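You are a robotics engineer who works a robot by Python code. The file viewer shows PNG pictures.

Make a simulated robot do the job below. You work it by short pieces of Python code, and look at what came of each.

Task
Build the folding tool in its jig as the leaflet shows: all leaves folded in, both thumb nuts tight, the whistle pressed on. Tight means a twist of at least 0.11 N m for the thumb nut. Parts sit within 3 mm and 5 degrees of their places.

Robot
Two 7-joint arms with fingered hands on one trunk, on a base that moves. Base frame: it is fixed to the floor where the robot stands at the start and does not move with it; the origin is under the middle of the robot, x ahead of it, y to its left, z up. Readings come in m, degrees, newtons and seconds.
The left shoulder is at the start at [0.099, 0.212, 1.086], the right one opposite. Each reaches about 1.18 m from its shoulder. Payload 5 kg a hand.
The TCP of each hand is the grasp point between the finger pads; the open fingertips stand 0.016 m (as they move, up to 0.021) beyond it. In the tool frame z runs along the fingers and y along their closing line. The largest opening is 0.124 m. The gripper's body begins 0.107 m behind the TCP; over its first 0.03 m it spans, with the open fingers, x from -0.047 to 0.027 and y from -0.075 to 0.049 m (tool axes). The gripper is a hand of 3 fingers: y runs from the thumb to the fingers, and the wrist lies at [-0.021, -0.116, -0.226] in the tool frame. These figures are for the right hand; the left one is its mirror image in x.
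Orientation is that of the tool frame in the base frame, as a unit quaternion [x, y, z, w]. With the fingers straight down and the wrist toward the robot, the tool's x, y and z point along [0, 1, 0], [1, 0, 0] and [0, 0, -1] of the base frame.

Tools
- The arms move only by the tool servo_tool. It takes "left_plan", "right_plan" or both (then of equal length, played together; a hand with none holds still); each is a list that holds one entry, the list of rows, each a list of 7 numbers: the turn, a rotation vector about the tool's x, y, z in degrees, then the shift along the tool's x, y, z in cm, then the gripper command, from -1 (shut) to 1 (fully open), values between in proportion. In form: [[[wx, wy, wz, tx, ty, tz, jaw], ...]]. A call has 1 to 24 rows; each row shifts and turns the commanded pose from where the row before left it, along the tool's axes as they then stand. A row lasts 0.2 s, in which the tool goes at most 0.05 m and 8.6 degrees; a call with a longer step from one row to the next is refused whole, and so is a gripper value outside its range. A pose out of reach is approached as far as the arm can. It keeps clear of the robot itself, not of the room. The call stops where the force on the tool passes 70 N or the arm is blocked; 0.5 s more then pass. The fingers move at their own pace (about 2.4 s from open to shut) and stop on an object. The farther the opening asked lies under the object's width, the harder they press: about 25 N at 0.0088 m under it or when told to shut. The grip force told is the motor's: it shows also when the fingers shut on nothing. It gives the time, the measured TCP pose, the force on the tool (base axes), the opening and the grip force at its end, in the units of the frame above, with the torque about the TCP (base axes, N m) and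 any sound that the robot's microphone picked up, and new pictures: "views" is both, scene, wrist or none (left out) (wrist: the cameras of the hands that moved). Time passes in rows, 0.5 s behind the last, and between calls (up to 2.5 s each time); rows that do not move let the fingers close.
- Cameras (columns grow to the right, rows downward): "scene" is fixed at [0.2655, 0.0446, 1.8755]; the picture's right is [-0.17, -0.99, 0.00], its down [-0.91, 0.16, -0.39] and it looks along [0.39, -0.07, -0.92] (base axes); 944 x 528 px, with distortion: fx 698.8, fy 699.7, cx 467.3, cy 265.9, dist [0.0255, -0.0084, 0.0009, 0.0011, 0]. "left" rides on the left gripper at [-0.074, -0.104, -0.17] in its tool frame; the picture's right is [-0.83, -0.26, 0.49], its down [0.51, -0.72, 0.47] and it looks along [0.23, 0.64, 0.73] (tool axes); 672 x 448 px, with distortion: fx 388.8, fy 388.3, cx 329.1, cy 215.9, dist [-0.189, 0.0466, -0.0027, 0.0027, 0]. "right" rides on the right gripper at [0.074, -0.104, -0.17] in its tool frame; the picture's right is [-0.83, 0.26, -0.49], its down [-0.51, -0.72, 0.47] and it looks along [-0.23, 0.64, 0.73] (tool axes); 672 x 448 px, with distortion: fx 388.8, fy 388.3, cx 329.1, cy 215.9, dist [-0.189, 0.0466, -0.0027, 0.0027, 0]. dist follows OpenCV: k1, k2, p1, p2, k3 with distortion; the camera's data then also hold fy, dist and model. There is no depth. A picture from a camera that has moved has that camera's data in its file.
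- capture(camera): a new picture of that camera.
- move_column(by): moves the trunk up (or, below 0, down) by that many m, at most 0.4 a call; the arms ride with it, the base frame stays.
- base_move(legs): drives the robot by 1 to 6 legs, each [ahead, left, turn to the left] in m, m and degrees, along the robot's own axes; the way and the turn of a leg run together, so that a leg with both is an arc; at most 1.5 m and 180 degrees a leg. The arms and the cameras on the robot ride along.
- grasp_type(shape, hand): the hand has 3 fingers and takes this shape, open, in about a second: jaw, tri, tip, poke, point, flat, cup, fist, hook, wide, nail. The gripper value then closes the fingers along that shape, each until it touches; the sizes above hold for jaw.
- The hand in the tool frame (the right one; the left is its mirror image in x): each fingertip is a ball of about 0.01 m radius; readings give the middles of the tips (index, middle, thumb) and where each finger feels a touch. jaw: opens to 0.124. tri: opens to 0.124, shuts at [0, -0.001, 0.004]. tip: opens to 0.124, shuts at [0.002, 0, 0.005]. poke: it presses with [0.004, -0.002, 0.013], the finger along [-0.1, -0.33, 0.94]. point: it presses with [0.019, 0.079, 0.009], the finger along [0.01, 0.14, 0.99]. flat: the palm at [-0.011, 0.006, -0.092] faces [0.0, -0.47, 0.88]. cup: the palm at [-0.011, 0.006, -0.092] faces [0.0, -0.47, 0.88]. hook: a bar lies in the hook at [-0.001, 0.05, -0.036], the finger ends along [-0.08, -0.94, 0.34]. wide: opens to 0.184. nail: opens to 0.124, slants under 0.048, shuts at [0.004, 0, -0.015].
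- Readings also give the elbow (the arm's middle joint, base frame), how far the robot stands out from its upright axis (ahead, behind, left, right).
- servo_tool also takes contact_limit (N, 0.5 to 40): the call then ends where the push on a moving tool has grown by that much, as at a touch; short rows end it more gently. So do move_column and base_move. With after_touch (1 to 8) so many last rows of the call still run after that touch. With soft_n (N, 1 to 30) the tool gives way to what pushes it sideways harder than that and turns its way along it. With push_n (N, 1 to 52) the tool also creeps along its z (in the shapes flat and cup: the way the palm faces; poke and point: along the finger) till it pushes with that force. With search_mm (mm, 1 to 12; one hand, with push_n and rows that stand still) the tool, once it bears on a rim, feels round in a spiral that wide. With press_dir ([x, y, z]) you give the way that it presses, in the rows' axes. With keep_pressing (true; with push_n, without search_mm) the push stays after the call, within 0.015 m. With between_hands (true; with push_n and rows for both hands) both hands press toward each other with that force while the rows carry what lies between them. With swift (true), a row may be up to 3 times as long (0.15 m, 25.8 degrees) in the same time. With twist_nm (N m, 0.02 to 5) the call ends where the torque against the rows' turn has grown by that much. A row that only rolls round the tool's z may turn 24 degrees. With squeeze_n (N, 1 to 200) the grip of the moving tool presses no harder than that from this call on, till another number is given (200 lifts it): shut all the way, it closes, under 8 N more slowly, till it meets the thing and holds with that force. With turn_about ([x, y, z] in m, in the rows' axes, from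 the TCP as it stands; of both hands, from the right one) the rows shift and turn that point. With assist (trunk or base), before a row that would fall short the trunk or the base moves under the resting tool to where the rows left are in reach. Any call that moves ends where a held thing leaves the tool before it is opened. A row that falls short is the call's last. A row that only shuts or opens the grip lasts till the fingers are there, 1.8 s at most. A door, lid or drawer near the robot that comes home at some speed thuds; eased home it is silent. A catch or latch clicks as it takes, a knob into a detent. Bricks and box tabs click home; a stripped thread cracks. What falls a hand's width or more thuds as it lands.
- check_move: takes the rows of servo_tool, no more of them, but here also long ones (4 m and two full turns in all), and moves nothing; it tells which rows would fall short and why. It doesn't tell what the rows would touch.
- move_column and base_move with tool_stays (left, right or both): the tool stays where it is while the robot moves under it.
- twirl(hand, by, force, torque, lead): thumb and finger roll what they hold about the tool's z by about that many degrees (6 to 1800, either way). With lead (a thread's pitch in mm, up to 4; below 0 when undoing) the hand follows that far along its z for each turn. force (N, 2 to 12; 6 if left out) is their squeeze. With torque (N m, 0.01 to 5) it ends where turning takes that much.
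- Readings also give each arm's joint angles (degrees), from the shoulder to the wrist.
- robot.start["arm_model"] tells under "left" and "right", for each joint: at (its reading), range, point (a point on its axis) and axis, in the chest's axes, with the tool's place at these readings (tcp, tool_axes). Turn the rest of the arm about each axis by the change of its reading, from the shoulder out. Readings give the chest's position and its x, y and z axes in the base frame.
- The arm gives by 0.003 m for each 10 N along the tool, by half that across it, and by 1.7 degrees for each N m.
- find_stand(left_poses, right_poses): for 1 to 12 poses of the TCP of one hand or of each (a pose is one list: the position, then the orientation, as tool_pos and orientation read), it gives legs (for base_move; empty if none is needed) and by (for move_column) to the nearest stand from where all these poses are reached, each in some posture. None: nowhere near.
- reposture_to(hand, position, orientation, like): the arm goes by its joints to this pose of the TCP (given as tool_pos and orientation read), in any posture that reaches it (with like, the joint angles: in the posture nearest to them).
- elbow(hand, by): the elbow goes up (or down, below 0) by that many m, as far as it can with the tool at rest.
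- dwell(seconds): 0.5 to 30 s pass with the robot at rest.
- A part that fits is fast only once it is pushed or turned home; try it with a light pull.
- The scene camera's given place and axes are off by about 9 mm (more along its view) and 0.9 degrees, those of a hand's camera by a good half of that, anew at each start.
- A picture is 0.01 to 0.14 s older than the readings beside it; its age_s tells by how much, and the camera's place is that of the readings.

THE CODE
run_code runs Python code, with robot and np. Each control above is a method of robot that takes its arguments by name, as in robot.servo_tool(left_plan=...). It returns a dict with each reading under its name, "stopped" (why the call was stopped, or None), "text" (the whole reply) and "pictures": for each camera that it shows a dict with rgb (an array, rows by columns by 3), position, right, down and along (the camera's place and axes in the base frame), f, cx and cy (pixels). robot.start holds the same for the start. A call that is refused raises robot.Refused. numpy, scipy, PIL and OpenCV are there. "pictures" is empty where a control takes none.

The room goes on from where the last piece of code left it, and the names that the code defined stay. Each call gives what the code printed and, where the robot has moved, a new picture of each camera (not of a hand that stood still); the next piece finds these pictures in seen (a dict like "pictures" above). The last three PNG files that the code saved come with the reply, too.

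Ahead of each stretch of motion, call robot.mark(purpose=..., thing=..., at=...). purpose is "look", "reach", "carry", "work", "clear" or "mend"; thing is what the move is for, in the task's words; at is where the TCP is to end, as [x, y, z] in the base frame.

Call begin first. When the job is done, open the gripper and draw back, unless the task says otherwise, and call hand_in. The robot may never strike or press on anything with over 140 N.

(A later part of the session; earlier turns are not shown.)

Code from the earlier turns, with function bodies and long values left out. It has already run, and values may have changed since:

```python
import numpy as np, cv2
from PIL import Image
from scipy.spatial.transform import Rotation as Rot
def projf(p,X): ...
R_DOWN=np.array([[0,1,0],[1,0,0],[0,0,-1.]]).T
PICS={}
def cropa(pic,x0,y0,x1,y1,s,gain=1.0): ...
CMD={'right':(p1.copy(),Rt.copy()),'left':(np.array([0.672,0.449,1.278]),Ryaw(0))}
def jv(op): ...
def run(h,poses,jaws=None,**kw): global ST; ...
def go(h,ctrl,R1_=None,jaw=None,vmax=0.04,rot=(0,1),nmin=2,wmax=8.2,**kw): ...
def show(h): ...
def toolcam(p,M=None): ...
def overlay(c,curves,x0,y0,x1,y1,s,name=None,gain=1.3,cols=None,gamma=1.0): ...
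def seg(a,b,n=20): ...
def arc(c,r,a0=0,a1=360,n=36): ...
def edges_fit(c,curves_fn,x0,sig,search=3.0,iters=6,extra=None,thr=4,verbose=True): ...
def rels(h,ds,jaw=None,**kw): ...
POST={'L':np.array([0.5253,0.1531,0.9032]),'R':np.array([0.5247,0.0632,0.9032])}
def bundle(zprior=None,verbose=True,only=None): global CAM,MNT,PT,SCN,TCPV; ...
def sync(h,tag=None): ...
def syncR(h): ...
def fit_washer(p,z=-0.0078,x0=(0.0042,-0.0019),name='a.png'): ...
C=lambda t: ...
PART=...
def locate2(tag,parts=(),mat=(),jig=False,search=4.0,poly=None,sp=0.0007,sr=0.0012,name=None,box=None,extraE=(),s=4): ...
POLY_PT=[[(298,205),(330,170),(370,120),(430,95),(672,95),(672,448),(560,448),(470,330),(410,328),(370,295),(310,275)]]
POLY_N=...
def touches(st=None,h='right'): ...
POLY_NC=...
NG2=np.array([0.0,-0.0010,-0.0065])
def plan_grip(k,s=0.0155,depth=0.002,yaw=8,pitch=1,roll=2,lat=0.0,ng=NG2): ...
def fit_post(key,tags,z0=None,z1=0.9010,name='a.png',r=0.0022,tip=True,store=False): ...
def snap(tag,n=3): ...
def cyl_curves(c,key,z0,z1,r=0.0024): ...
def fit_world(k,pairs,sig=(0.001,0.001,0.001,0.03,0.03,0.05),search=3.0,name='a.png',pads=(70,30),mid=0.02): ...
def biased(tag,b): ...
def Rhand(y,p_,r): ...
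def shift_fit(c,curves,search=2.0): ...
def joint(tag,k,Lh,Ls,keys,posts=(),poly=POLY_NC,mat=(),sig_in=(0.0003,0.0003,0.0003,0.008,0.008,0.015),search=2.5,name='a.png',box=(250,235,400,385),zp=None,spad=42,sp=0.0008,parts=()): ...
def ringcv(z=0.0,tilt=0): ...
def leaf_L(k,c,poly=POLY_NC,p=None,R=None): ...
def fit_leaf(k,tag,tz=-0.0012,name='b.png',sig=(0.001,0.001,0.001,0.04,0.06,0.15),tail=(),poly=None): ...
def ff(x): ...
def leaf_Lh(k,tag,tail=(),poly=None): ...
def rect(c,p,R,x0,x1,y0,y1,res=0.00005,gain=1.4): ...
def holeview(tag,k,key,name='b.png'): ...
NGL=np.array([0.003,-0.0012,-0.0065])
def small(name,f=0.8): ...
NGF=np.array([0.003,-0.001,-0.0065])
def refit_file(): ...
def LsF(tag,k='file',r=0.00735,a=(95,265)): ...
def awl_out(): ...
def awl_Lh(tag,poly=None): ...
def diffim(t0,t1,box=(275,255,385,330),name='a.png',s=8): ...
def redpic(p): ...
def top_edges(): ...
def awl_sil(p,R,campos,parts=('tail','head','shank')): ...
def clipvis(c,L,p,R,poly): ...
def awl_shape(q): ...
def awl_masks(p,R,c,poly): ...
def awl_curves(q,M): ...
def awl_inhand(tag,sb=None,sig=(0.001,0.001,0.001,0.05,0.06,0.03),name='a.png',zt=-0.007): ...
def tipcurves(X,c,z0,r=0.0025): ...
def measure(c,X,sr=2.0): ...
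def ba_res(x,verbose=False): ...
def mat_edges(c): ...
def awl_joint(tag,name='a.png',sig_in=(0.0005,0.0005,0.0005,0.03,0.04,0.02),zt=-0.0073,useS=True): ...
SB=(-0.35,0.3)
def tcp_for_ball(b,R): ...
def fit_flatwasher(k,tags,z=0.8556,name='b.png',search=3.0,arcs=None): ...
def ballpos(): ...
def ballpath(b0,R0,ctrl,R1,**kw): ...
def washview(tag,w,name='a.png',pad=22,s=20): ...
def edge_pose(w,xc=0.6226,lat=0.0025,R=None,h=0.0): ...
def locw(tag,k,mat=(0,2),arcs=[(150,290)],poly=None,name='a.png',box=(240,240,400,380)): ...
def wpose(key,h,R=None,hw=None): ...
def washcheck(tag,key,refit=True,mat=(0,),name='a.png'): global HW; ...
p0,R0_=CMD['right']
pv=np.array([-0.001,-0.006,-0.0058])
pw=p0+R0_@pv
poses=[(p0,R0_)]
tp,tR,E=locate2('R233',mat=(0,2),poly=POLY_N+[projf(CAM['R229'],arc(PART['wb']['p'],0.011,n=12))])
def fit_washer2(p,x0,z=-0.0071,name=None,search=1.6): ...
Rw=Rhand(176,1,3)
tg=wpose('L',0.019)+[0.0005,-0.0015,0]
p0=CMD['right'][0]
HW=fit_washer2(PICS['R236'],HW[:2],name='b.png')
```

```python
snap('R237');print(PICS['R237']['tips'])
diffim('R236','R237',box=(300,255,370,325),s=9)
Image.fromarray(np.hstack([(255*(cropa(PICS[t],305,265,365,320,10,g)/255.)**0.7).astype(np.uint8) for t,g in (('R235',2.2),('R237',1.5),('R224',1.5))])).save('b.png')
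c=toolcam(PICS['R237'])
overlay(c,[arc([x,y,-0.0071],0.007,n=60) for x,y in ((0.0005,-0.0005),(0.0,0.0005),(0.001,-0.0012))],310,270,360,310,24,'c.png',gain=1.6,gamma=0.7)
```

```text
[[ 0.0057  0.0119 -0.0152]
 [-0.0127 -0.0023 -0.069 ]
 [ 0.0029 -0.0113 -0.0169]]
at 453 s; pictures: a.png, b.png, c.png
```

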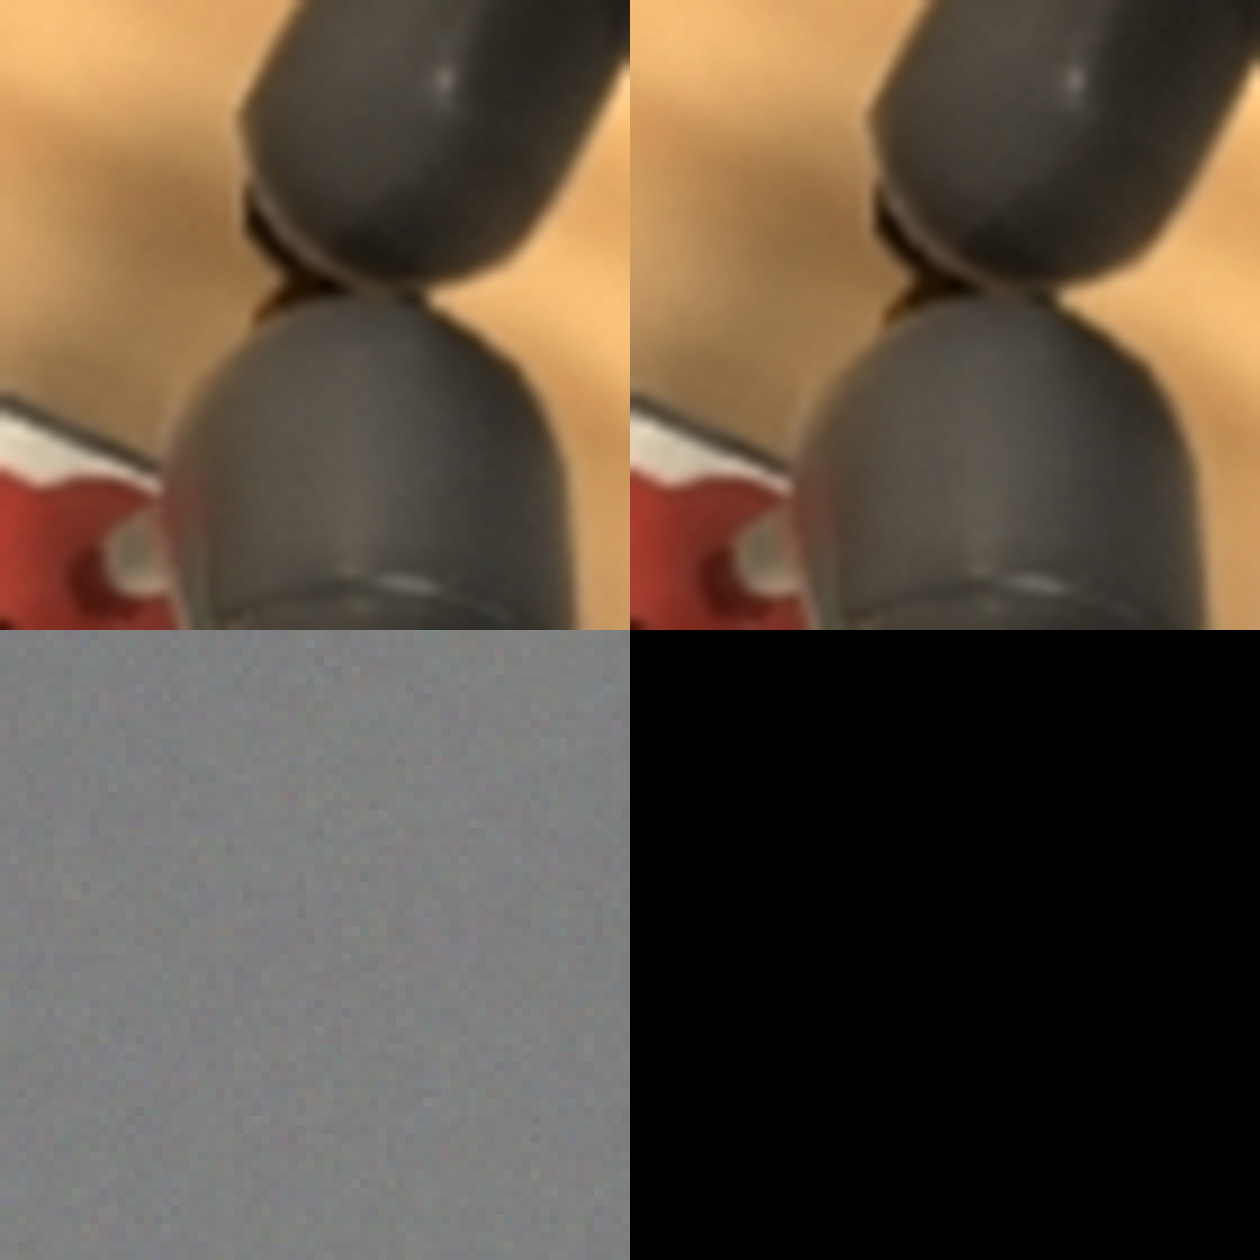

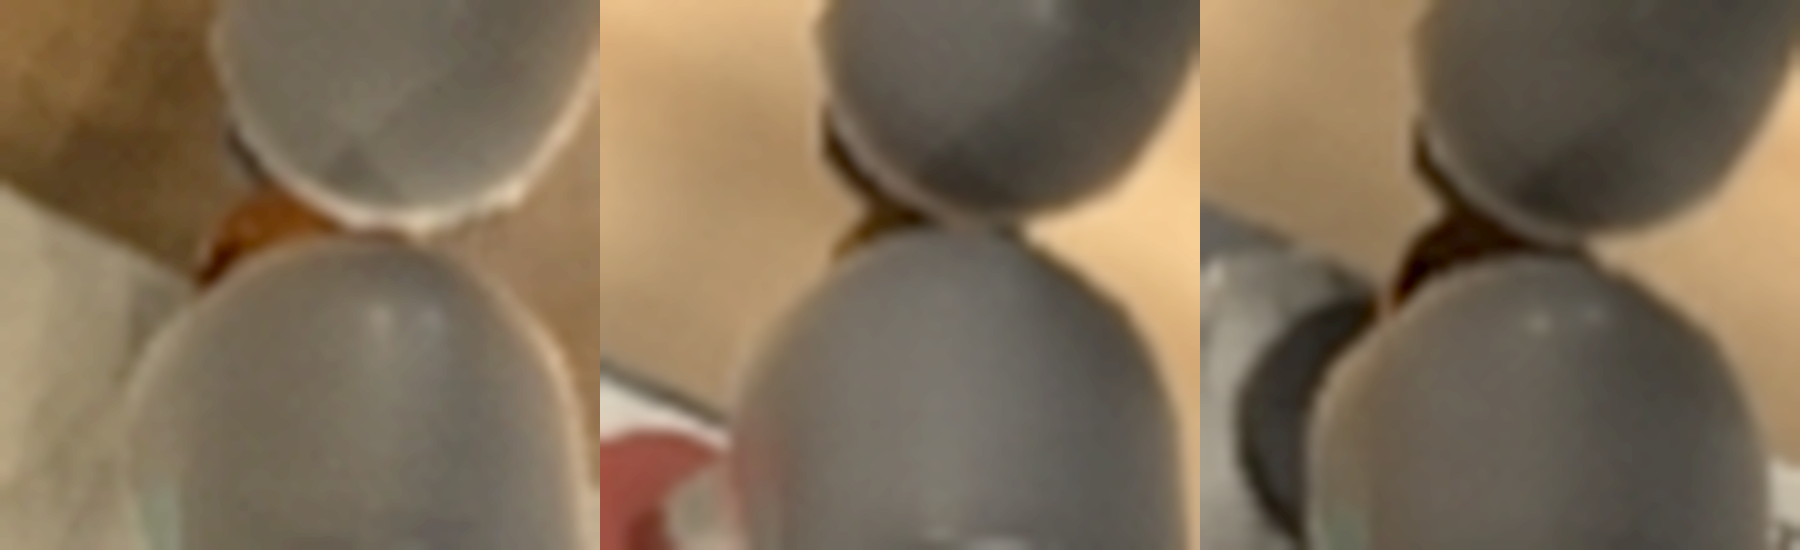

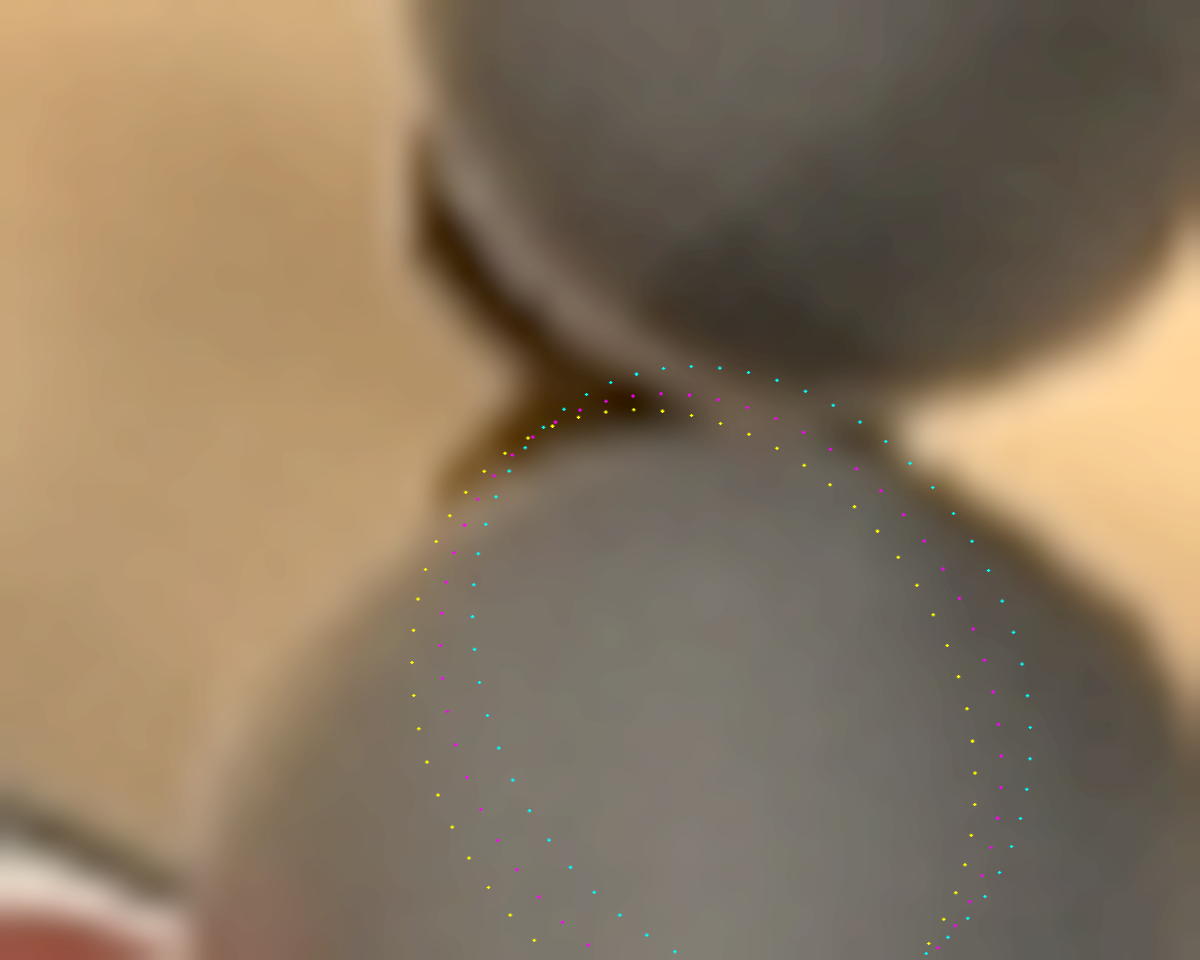

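```python
locate2('R237',mat=(0,),jig=True,poly=POLY_NC,search=4.5)
print(POST)
x=fit_post('R',['R237'],name='a.png',z0=0.8925)
x=fit_post('L',['R237'],name='b.png',z0=0.8895,z1=0.896,tip=False)
c=CAM['R237'];d_=POST['L']-c['position'];n=np.array([-d_[1],d_[0]]);n/=np.linalg.norm(n);print(n,n@x[:2])
cS=biased('SR235',SB)
ims=[]
for key in 'LR':
    u,v=np.round(projf(cS,POST[key])[0]).astype(int)
    ims.append(overlay(cS,[POST[key],arc(np.r_[POST[key][:2],0.8885],0.007,n=24)],u-12,v-10,u+12,v+14,30,gain=1.0))
Image.fromarray(np.hstack(ims)).save('c.png')
```

```text
edge rms px 0.10 med 0.06 n 129 used 105
R237 tcp [0.5255 0.1522 0.9177] d [-0.06 -0.26 -0.31 -0.02  0.   -0.05]
{'L': array([0.5264, 0.1524, 0.9025]), 'R': array([0.5263, 0.0623, 0.9025])}
edge rms px 0.19 med 0.16 n 33 used 28
R shift mm [ 0.15  0.16  2.2  -0.09]
edge rms px 0.25 med 0.15 n 28 used 24
L shift mm [0.14 0.09 2.43 0.  ]
[-0.6176 -0.7865] -0.0001503556821786637
at 453 s; pictures: a.png, b.png, c.png
```

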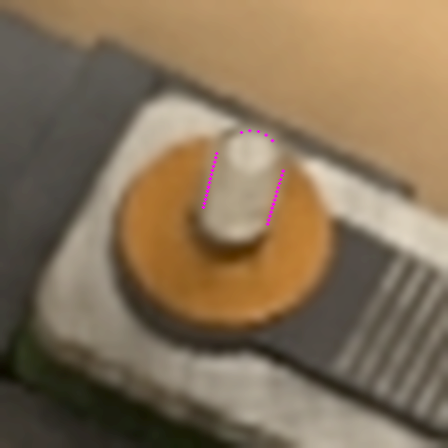

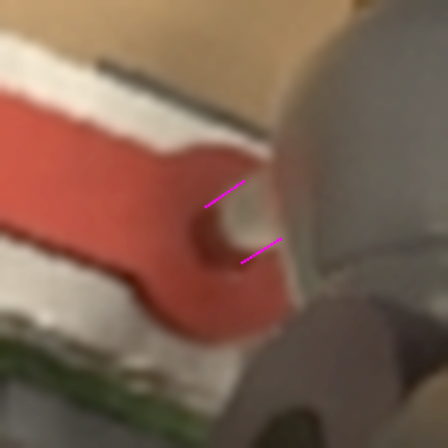

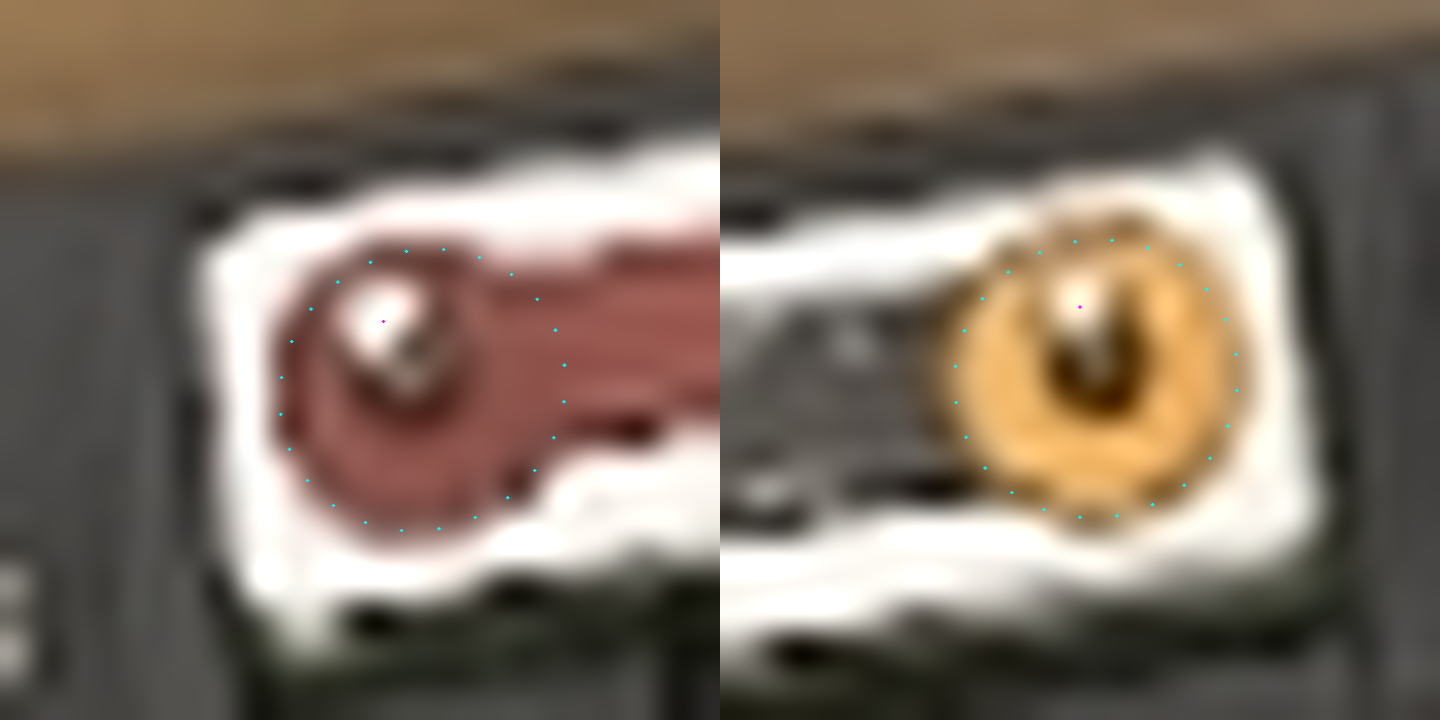

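```python
POST['L']=np.array([0.5265,0.1525,0.9025]);POST['R']=np.array([0.5264,0.0624,0.9025])
HW=np.array([0.0006,0.0005,-0.006]);tp,tR=TCPV['R237'];d=POST['L']-(tp+tR@HW);print(d)
sync('right','R237');syncR('right')
dd=np.array([d[0]*0.7,d[1]*0.85,d[2]+0.0022])
rels('right',[dd*[a,a,b] for a,b in ((0.5,0.25),(0.9,0.6),(1,0.87),(1,1.0))],-1.0,squeeze_n=3);show('right');snap('R238')
d=washcheck('R238','L',refit=False)
diffim('R237','R238',box=(305,265,365,320),s=10,name='b.png')
```

```text
[ 0.0016  0.0005 -0.0212]
t 454.0 right [0.5269 0.1526 0.8967] -cmd mm [ 0.2 -0.1 -2. ] ypr [176.38   1.29   2.47] F [0.4, 0.4, 0.6] T [0.01, 0.0, 0.05] open 0.0041 grip 3.2
   q [118.5, 17.9, -93.1, 84.3, 120.9, -99.9, -107.1] elbow [0.4304, -0.2135, 1.1558] tips [[0.0051, 0.0127, -0.0138], [-0.0123, -0.0039, -0.0642], [0.0029, -0.0113, -0.0169]]
    ['right_touch: [[0.0027, 0.0067, -0.0069], -, [0.0043, -0.0059, -0.0069]]', "right joints allow a turn about the tool's z of: [260.0, -80.0]"]
edge rms px 0.12 med 0.10 n 122 used 94
R238 tcp [0.5268 0.1524 0.897 ] d [-0.11 -0.19  0.28 -0.06  0.01 -0.07]
-read [-0.11 -0.19  0.28] post - hole mm [ 0.37  0.39 -0.49]
at 454 s; pictures: scene, right, a.png, b.png
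```

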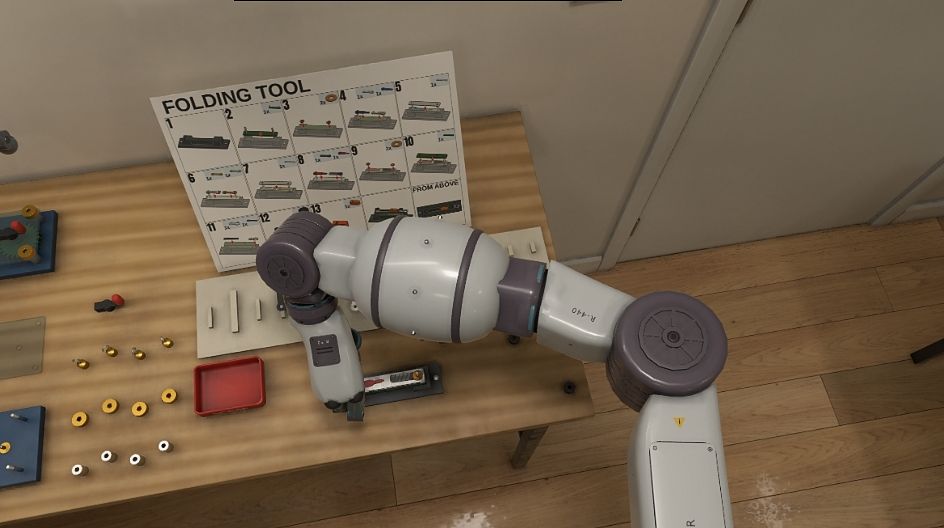

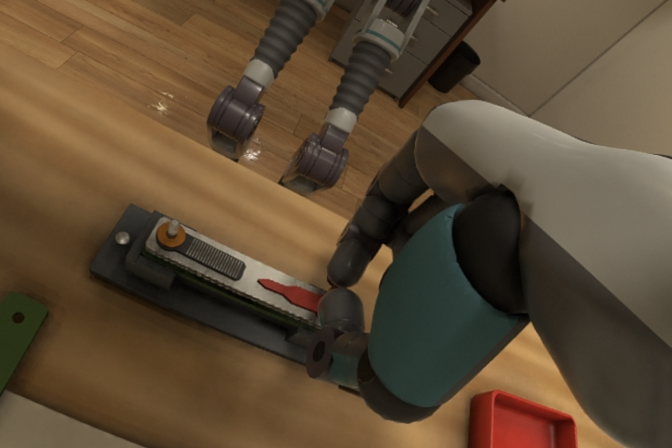

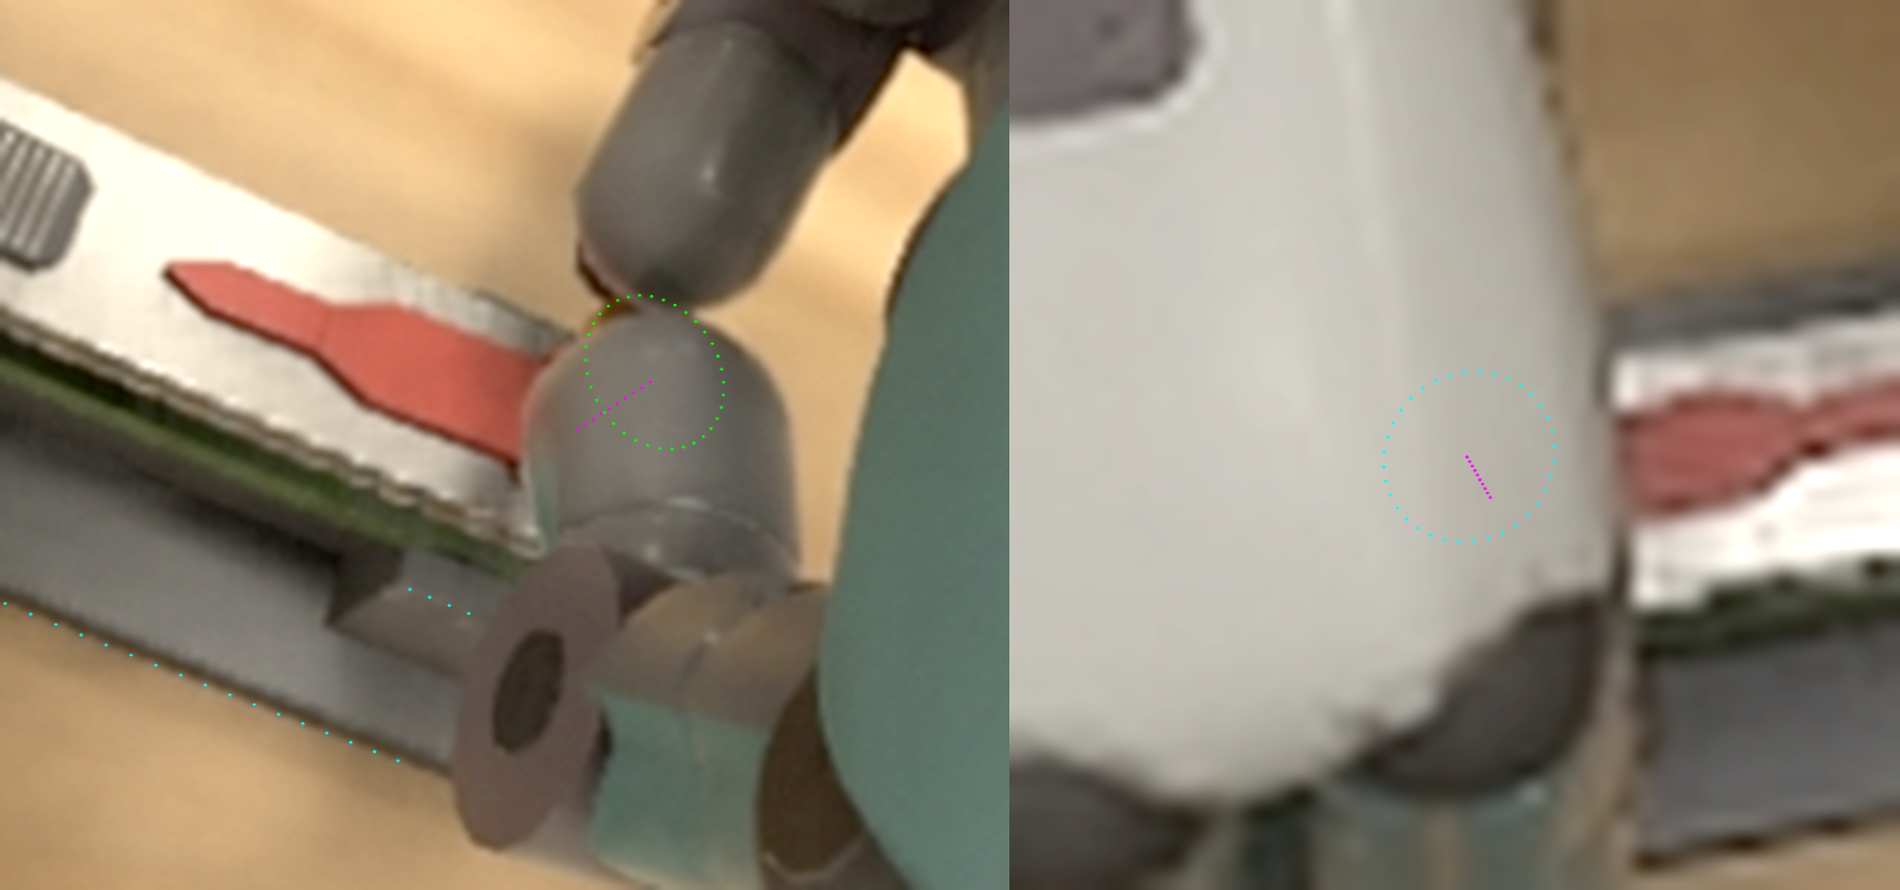

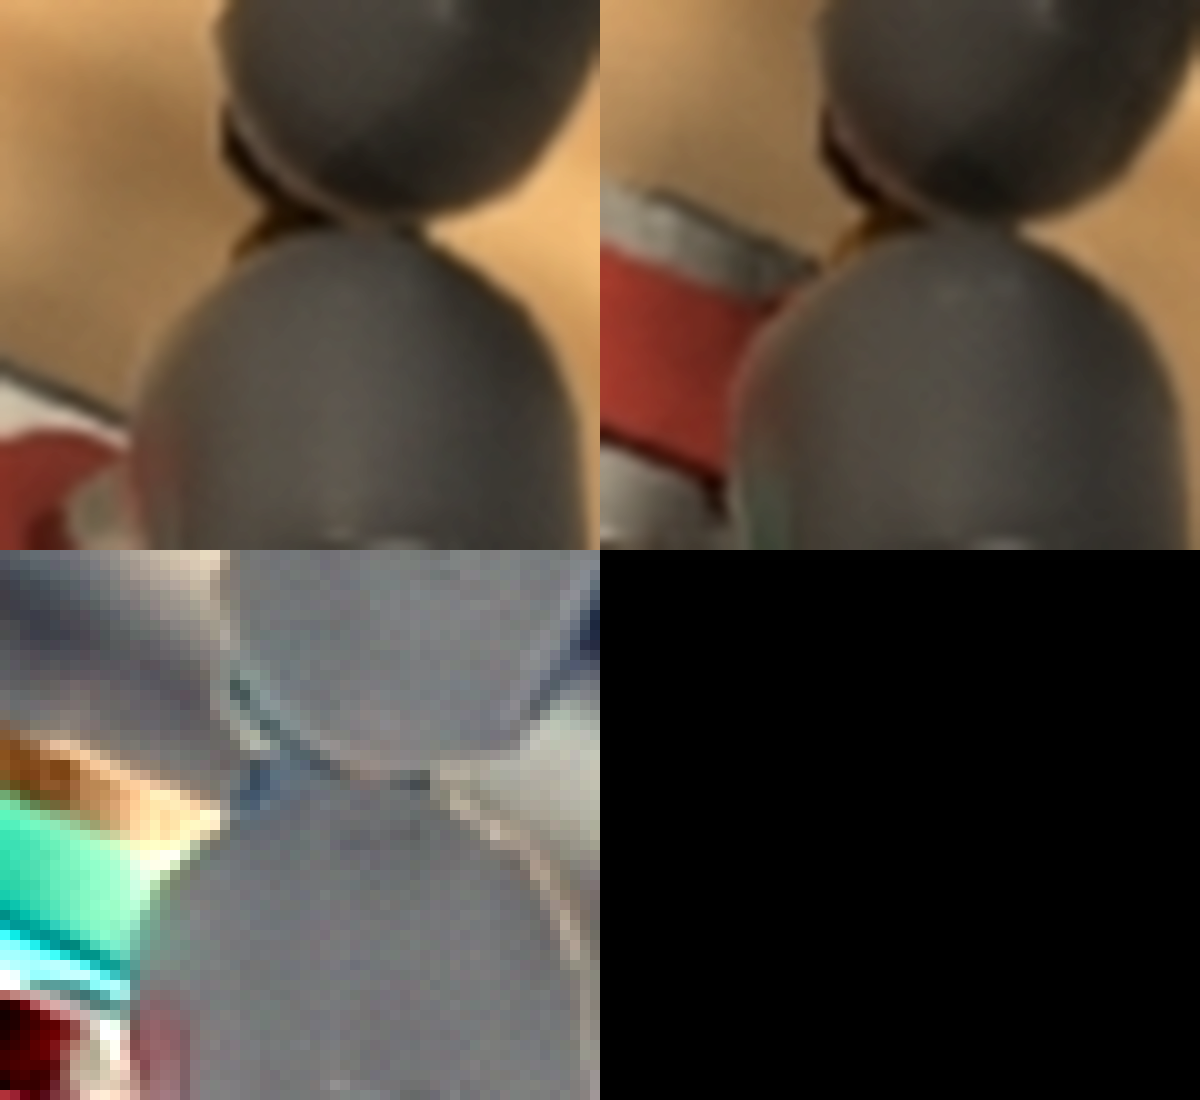

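```python
sync('right','R238')
dx,dy=0.0002,0.0002
rels('right',[(dx,dy,-0.0007),(dx,dy,-0.0015),(dx,dy,-0.0025),(dx,dy,-0.0035),(dx,dy,-0.0045)],-1.0,contact_limit=1.5);show('right');snap('R239')
d=washcheck('R239','L',refit=False)
diffim('R238','R239',box=(305,265,365,320),s=10,name='b.png')
```

```text
t 455.3 right [0.5275 0.1536 0.8929] -cmd mm [0.5 1.  0.4] ypr [176.38   1.29   2.47] F [0.9, 0.8, 0.8] T [-0.01, -0.03, 0.02] open 0.0042 grip 2.6
   q [118.2, 17.7, -93.1, 84.1, 120.6, -99.8, -107.2] elbow [0.4332, -0.2154, 1.153] tips [[0.0051, 0.0127, -0.0138], [-0.0123, -0.0039, -0.0642], [0.0029, -0.0113, -0.0169]]
    ['right_touch: [[0.0026, 0.0065, -0.0072], -, [0.0038, -0.0057, -0.0073]]', "right joints allow a turn about the tool's z of: [260.0, -80.0]"]
edge rms px 0.13 med 0.12 n 123 used 94
R239 tcp [0.5276 0.1534 0.8931] d [ 0.14 -0.25  0.2  -0.06  0.01 -0.05]
-read [ 0.14 -0.25  0.2 ] post - hole mm [-0.48 -0.56  3.39]
at 455 s; pictures: scene, right, a.png, b.png
```

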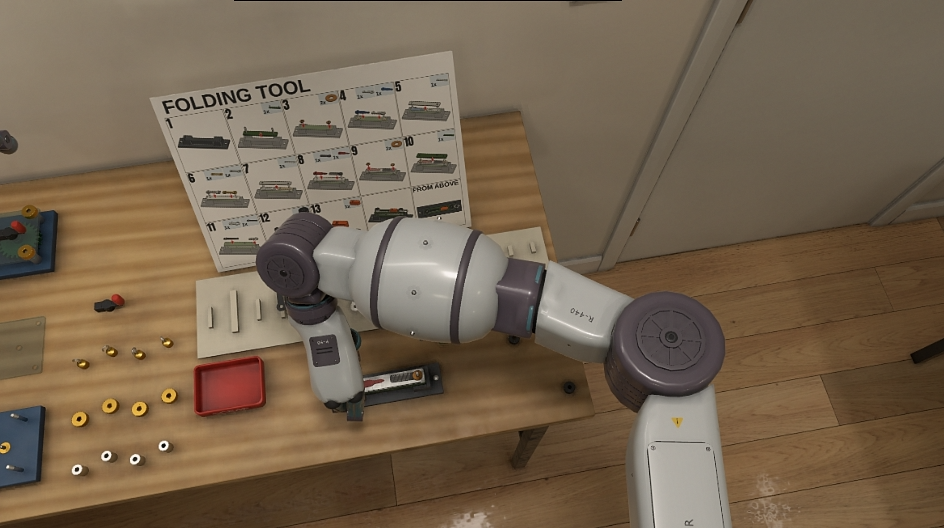

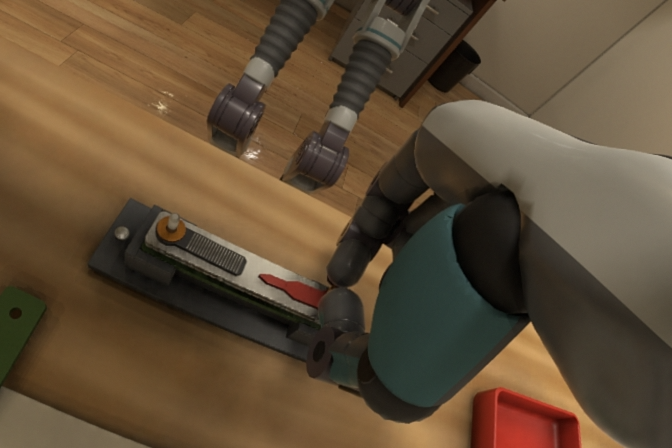

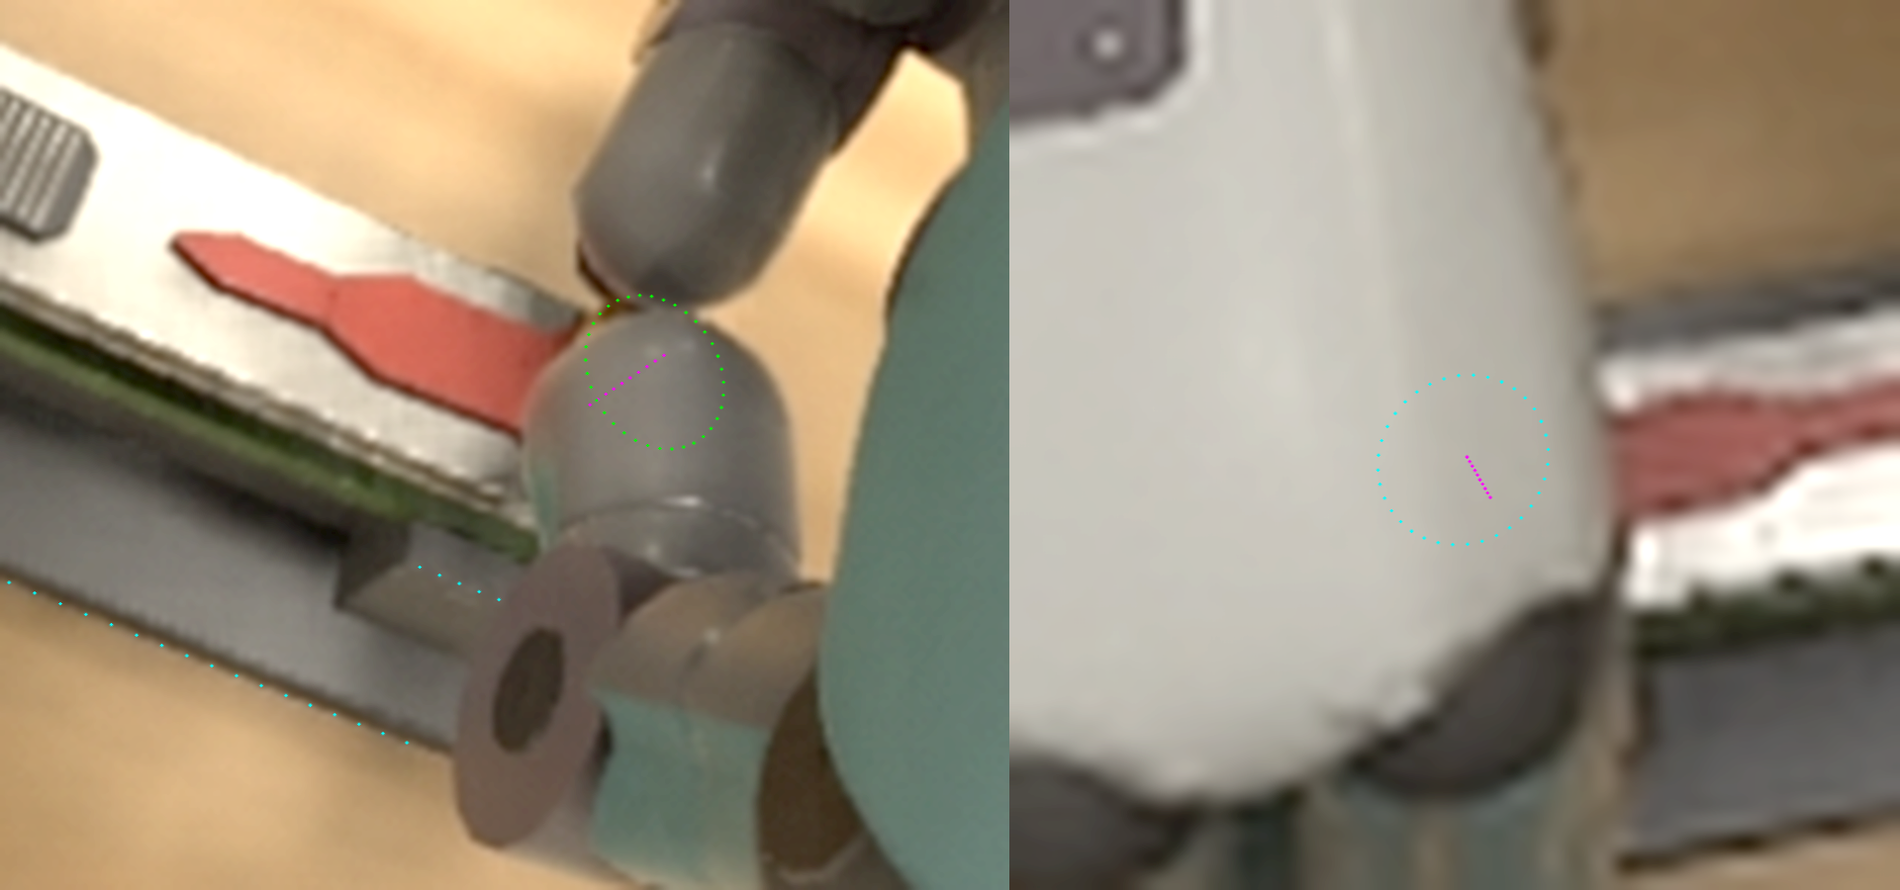

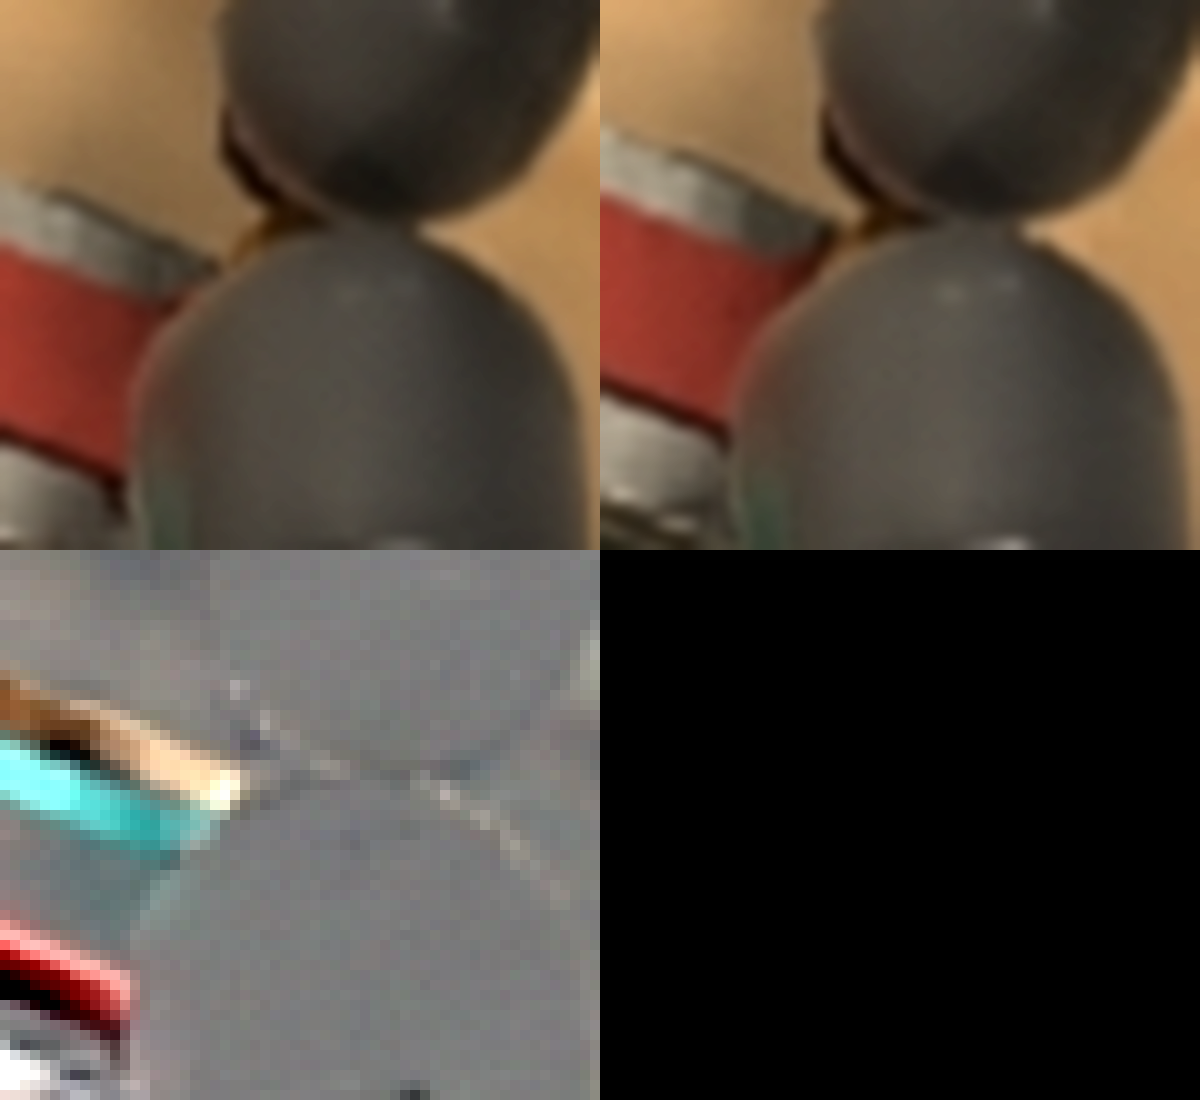

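```python
sync('right')
robot.mark(purpose='clear',thing='washer',at=np.round(CMD['right'][0]+[0,0,0.02],4).tolist())
rels('right',[(0,0,0),(0,0,0),(0,0,0.003),(0,0,0.011),(0,0,0.02)],[jv(0.019)]*3+[jv(0.027)]*2);show('right');snap('R240')
Image.fromarray((255*(cropa(PICS['R240'],230,235,400,385,6,1.5)/255.)**0.7).astype(np.uint8)).save('b.png')
print('NGF',NGF,'NGL',NGL,'NG2',NG2)
P=PART['top'];P['p']=np.array([0.5915,0.0135,0.8587]);P['R']=np.eye(3)
locate2('R206',mat=(0,),jig=True,poly=POLY_PT+[projf(PICS['R206'],np.array([[0.58,0.0,0.858],[0.70,0.0,0.858],[0.70,0.028,0.858],[0.58,0.028,0.858]]))])
L1=[seg([-0.007,-0.011,0],[0.05,-0.011,0],20),seg([-0.007,0.011,0],[0.09,0.011,0],30),seg([-0.011,-0.007,0],[-0.011,0.007,0],8),arc([0,0,0],0.0026,-60,60,6),arc([0.09,0,0],0.0026,0,360,10)]
fit_world('top',[('R206',L1)],sig=(0.002,0.002,0.0003,0.04,0.002,0.002),search=5,pads=(110,30),mid=0.04)
```

```text
t 457.8 right [0.5274 0.1532 0.9122] -cmd mm [-0.1 -0.4 -0.7] ypr [176.38   1.29   2.47] F [0.4, 0.2, 0.2] T [0.04, 0.03, 0.0] open 0.0274 grip 0.1
   q [119.1, 17.8, -92.0, 84.2, 121.3, -101.0, -106.5] elbow [0.4319, -0.2121, 1.1625] tips [[0.0045, 0.0237, -0.0137], [-0.013, -0.0041, -0.0564], [0.0033, -0.0258, -0.0173]]
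    ["right joints allow a turn about the tool's z of: [260.0, -80.0]"]
NGF [ 0.003  -0.001  -0.0065] NGL [ 0.003  -0.0012 -0.0065] NG2 [ 0.     -0.001  -0.0065]
edge rms px 0.12 med 0.08 n 157 used 157
R206 tcp [ 0.6631 -0.0567  0.8638] d [ 0.33 -0.05  0.13 -0.05  0.02  0.13]
edge rms px 0.13 med 0.08 n 74 used 69
top [0.5896 0.0119 0.8588] ypr [ 0.97 -0.05  0.01]
at 458 s; pictures: scene, right, b.png, a.png
```

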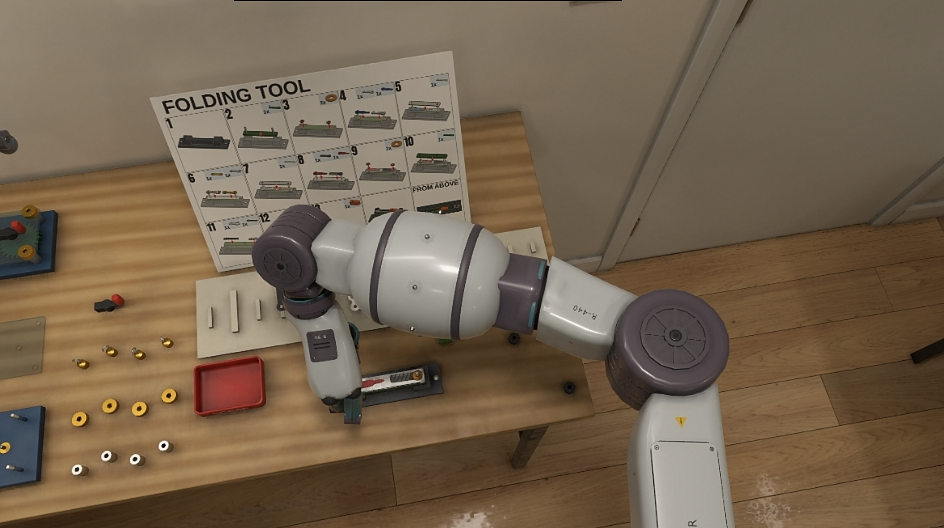

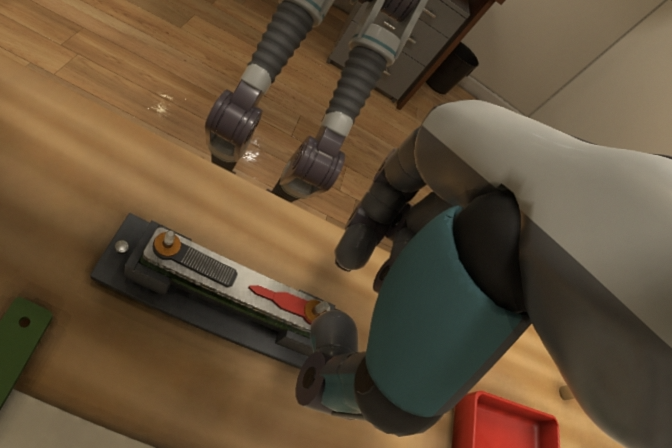

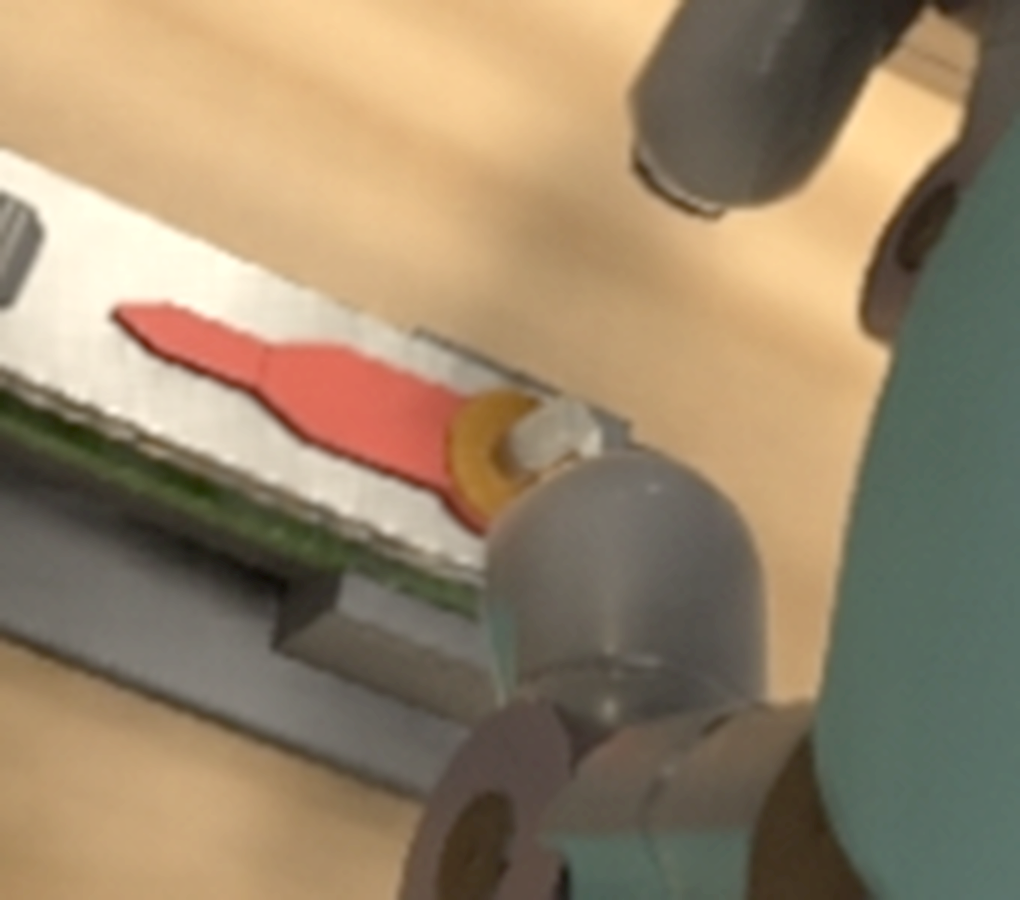

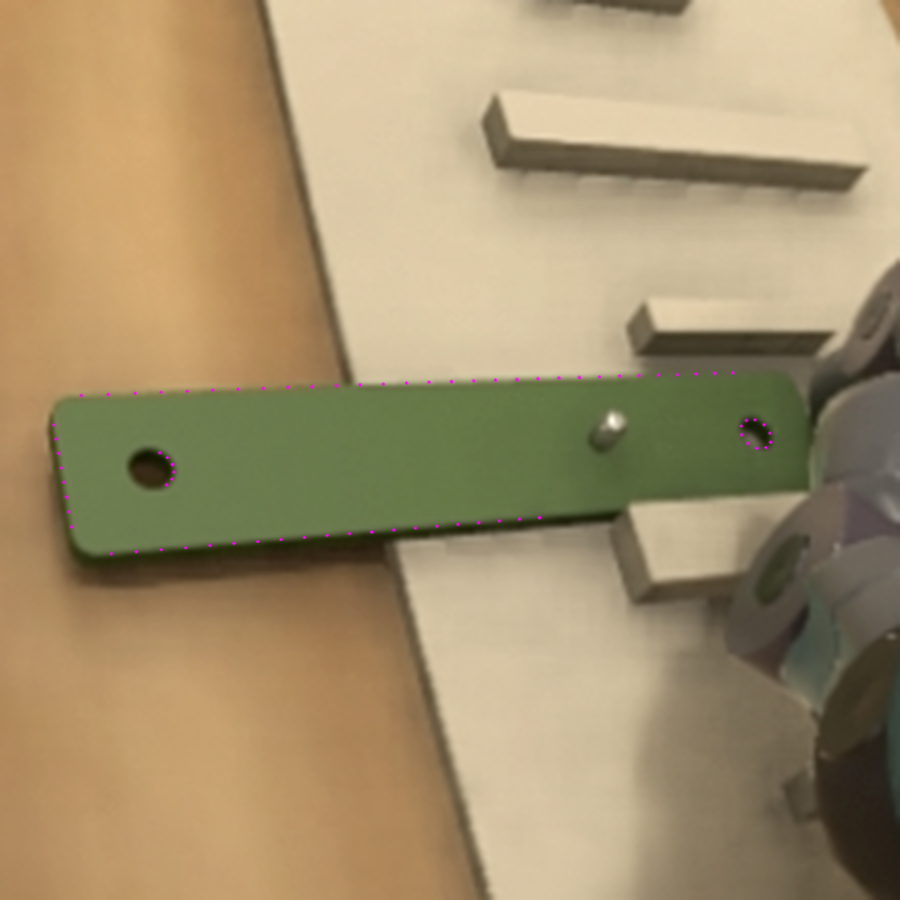

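```python
locate2('R240',mat=(0,),jig=True,poly=POLY_N,search=4.5)
print(fit_post('L',['R240'],name='c.png',z0=0.8925),fit_post('R',['R240'],name=None,z0=0.8925))
STACKZ=0.8889
pg,Rg=plan_grip('top',s=0.045,depth=0.002,yaw=6,pitch=4,roll=0.5,ng=NGF)
print(pg,Rot.from_matrix(Rg@R_DOWN.T).as_euler('ZYX',degrees=True))
robot.mark(purpose='reach',thing='top scale',at=np.round(pg,4).tolist())
sync('right');syncR('right');p0=CMD['right'][0];hov=pg+[0,0,0.014]
go('right',[p0+[0.01,-0.01,0.025],hov+[-0.01,0.01,0.07],hov],Rg,jaw=jv(0.027),vmax=0.025,rot=(0.05,0.85))
show('right');snap('R241')
```

```text
edge rms px 0.11 med 0.09 n 130 used 109
R240 tcp [0.5283 0.1534 0.9121] d [ 0.85  0.17 -0.13 -0.04  0.   -0.07]
edge rms px 0.16 med 0.09 n 33 used 32
L shift mm [-0.35 -0.04  2.4   0.19]
edge rms px 0.22 med 0.17 n 33 used 31
R shift mm [ 0.13 -0.25  2.33 -0.02]
[-0.0003 -0.      0.0024  0.0002] [ 0.0001 -0.0003  0.0023 -0.    ]
[0.6372 0.0133 0.8502] [84.9783  0.903   3.8771]
t 461.7 right [0.637  0.012  0.8647] -cmd mm [-0.2 -1.3  0.5] ypr [84.55  1.46  4.18] F [0.6, 0.6, 0.8] T [-0.01, -0.01, -0.03] open 0.0274 grip 0.1
   q [117.7, 42.5, -96.1, 89.3, 116.1, -57.3, -46.4] elbow [0.3403, -0.3969, 1.1575] tips [[0.0045, 0.0237, -0.0137], [-0.013, -0.0041, -0.0564], [0.0033, -0.0258, -0.0173]]
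    ["right joints allow a turn about the tool's z of: [200.0, -140.0]"]
at 462 s; pictures: scene, right, c.png
```

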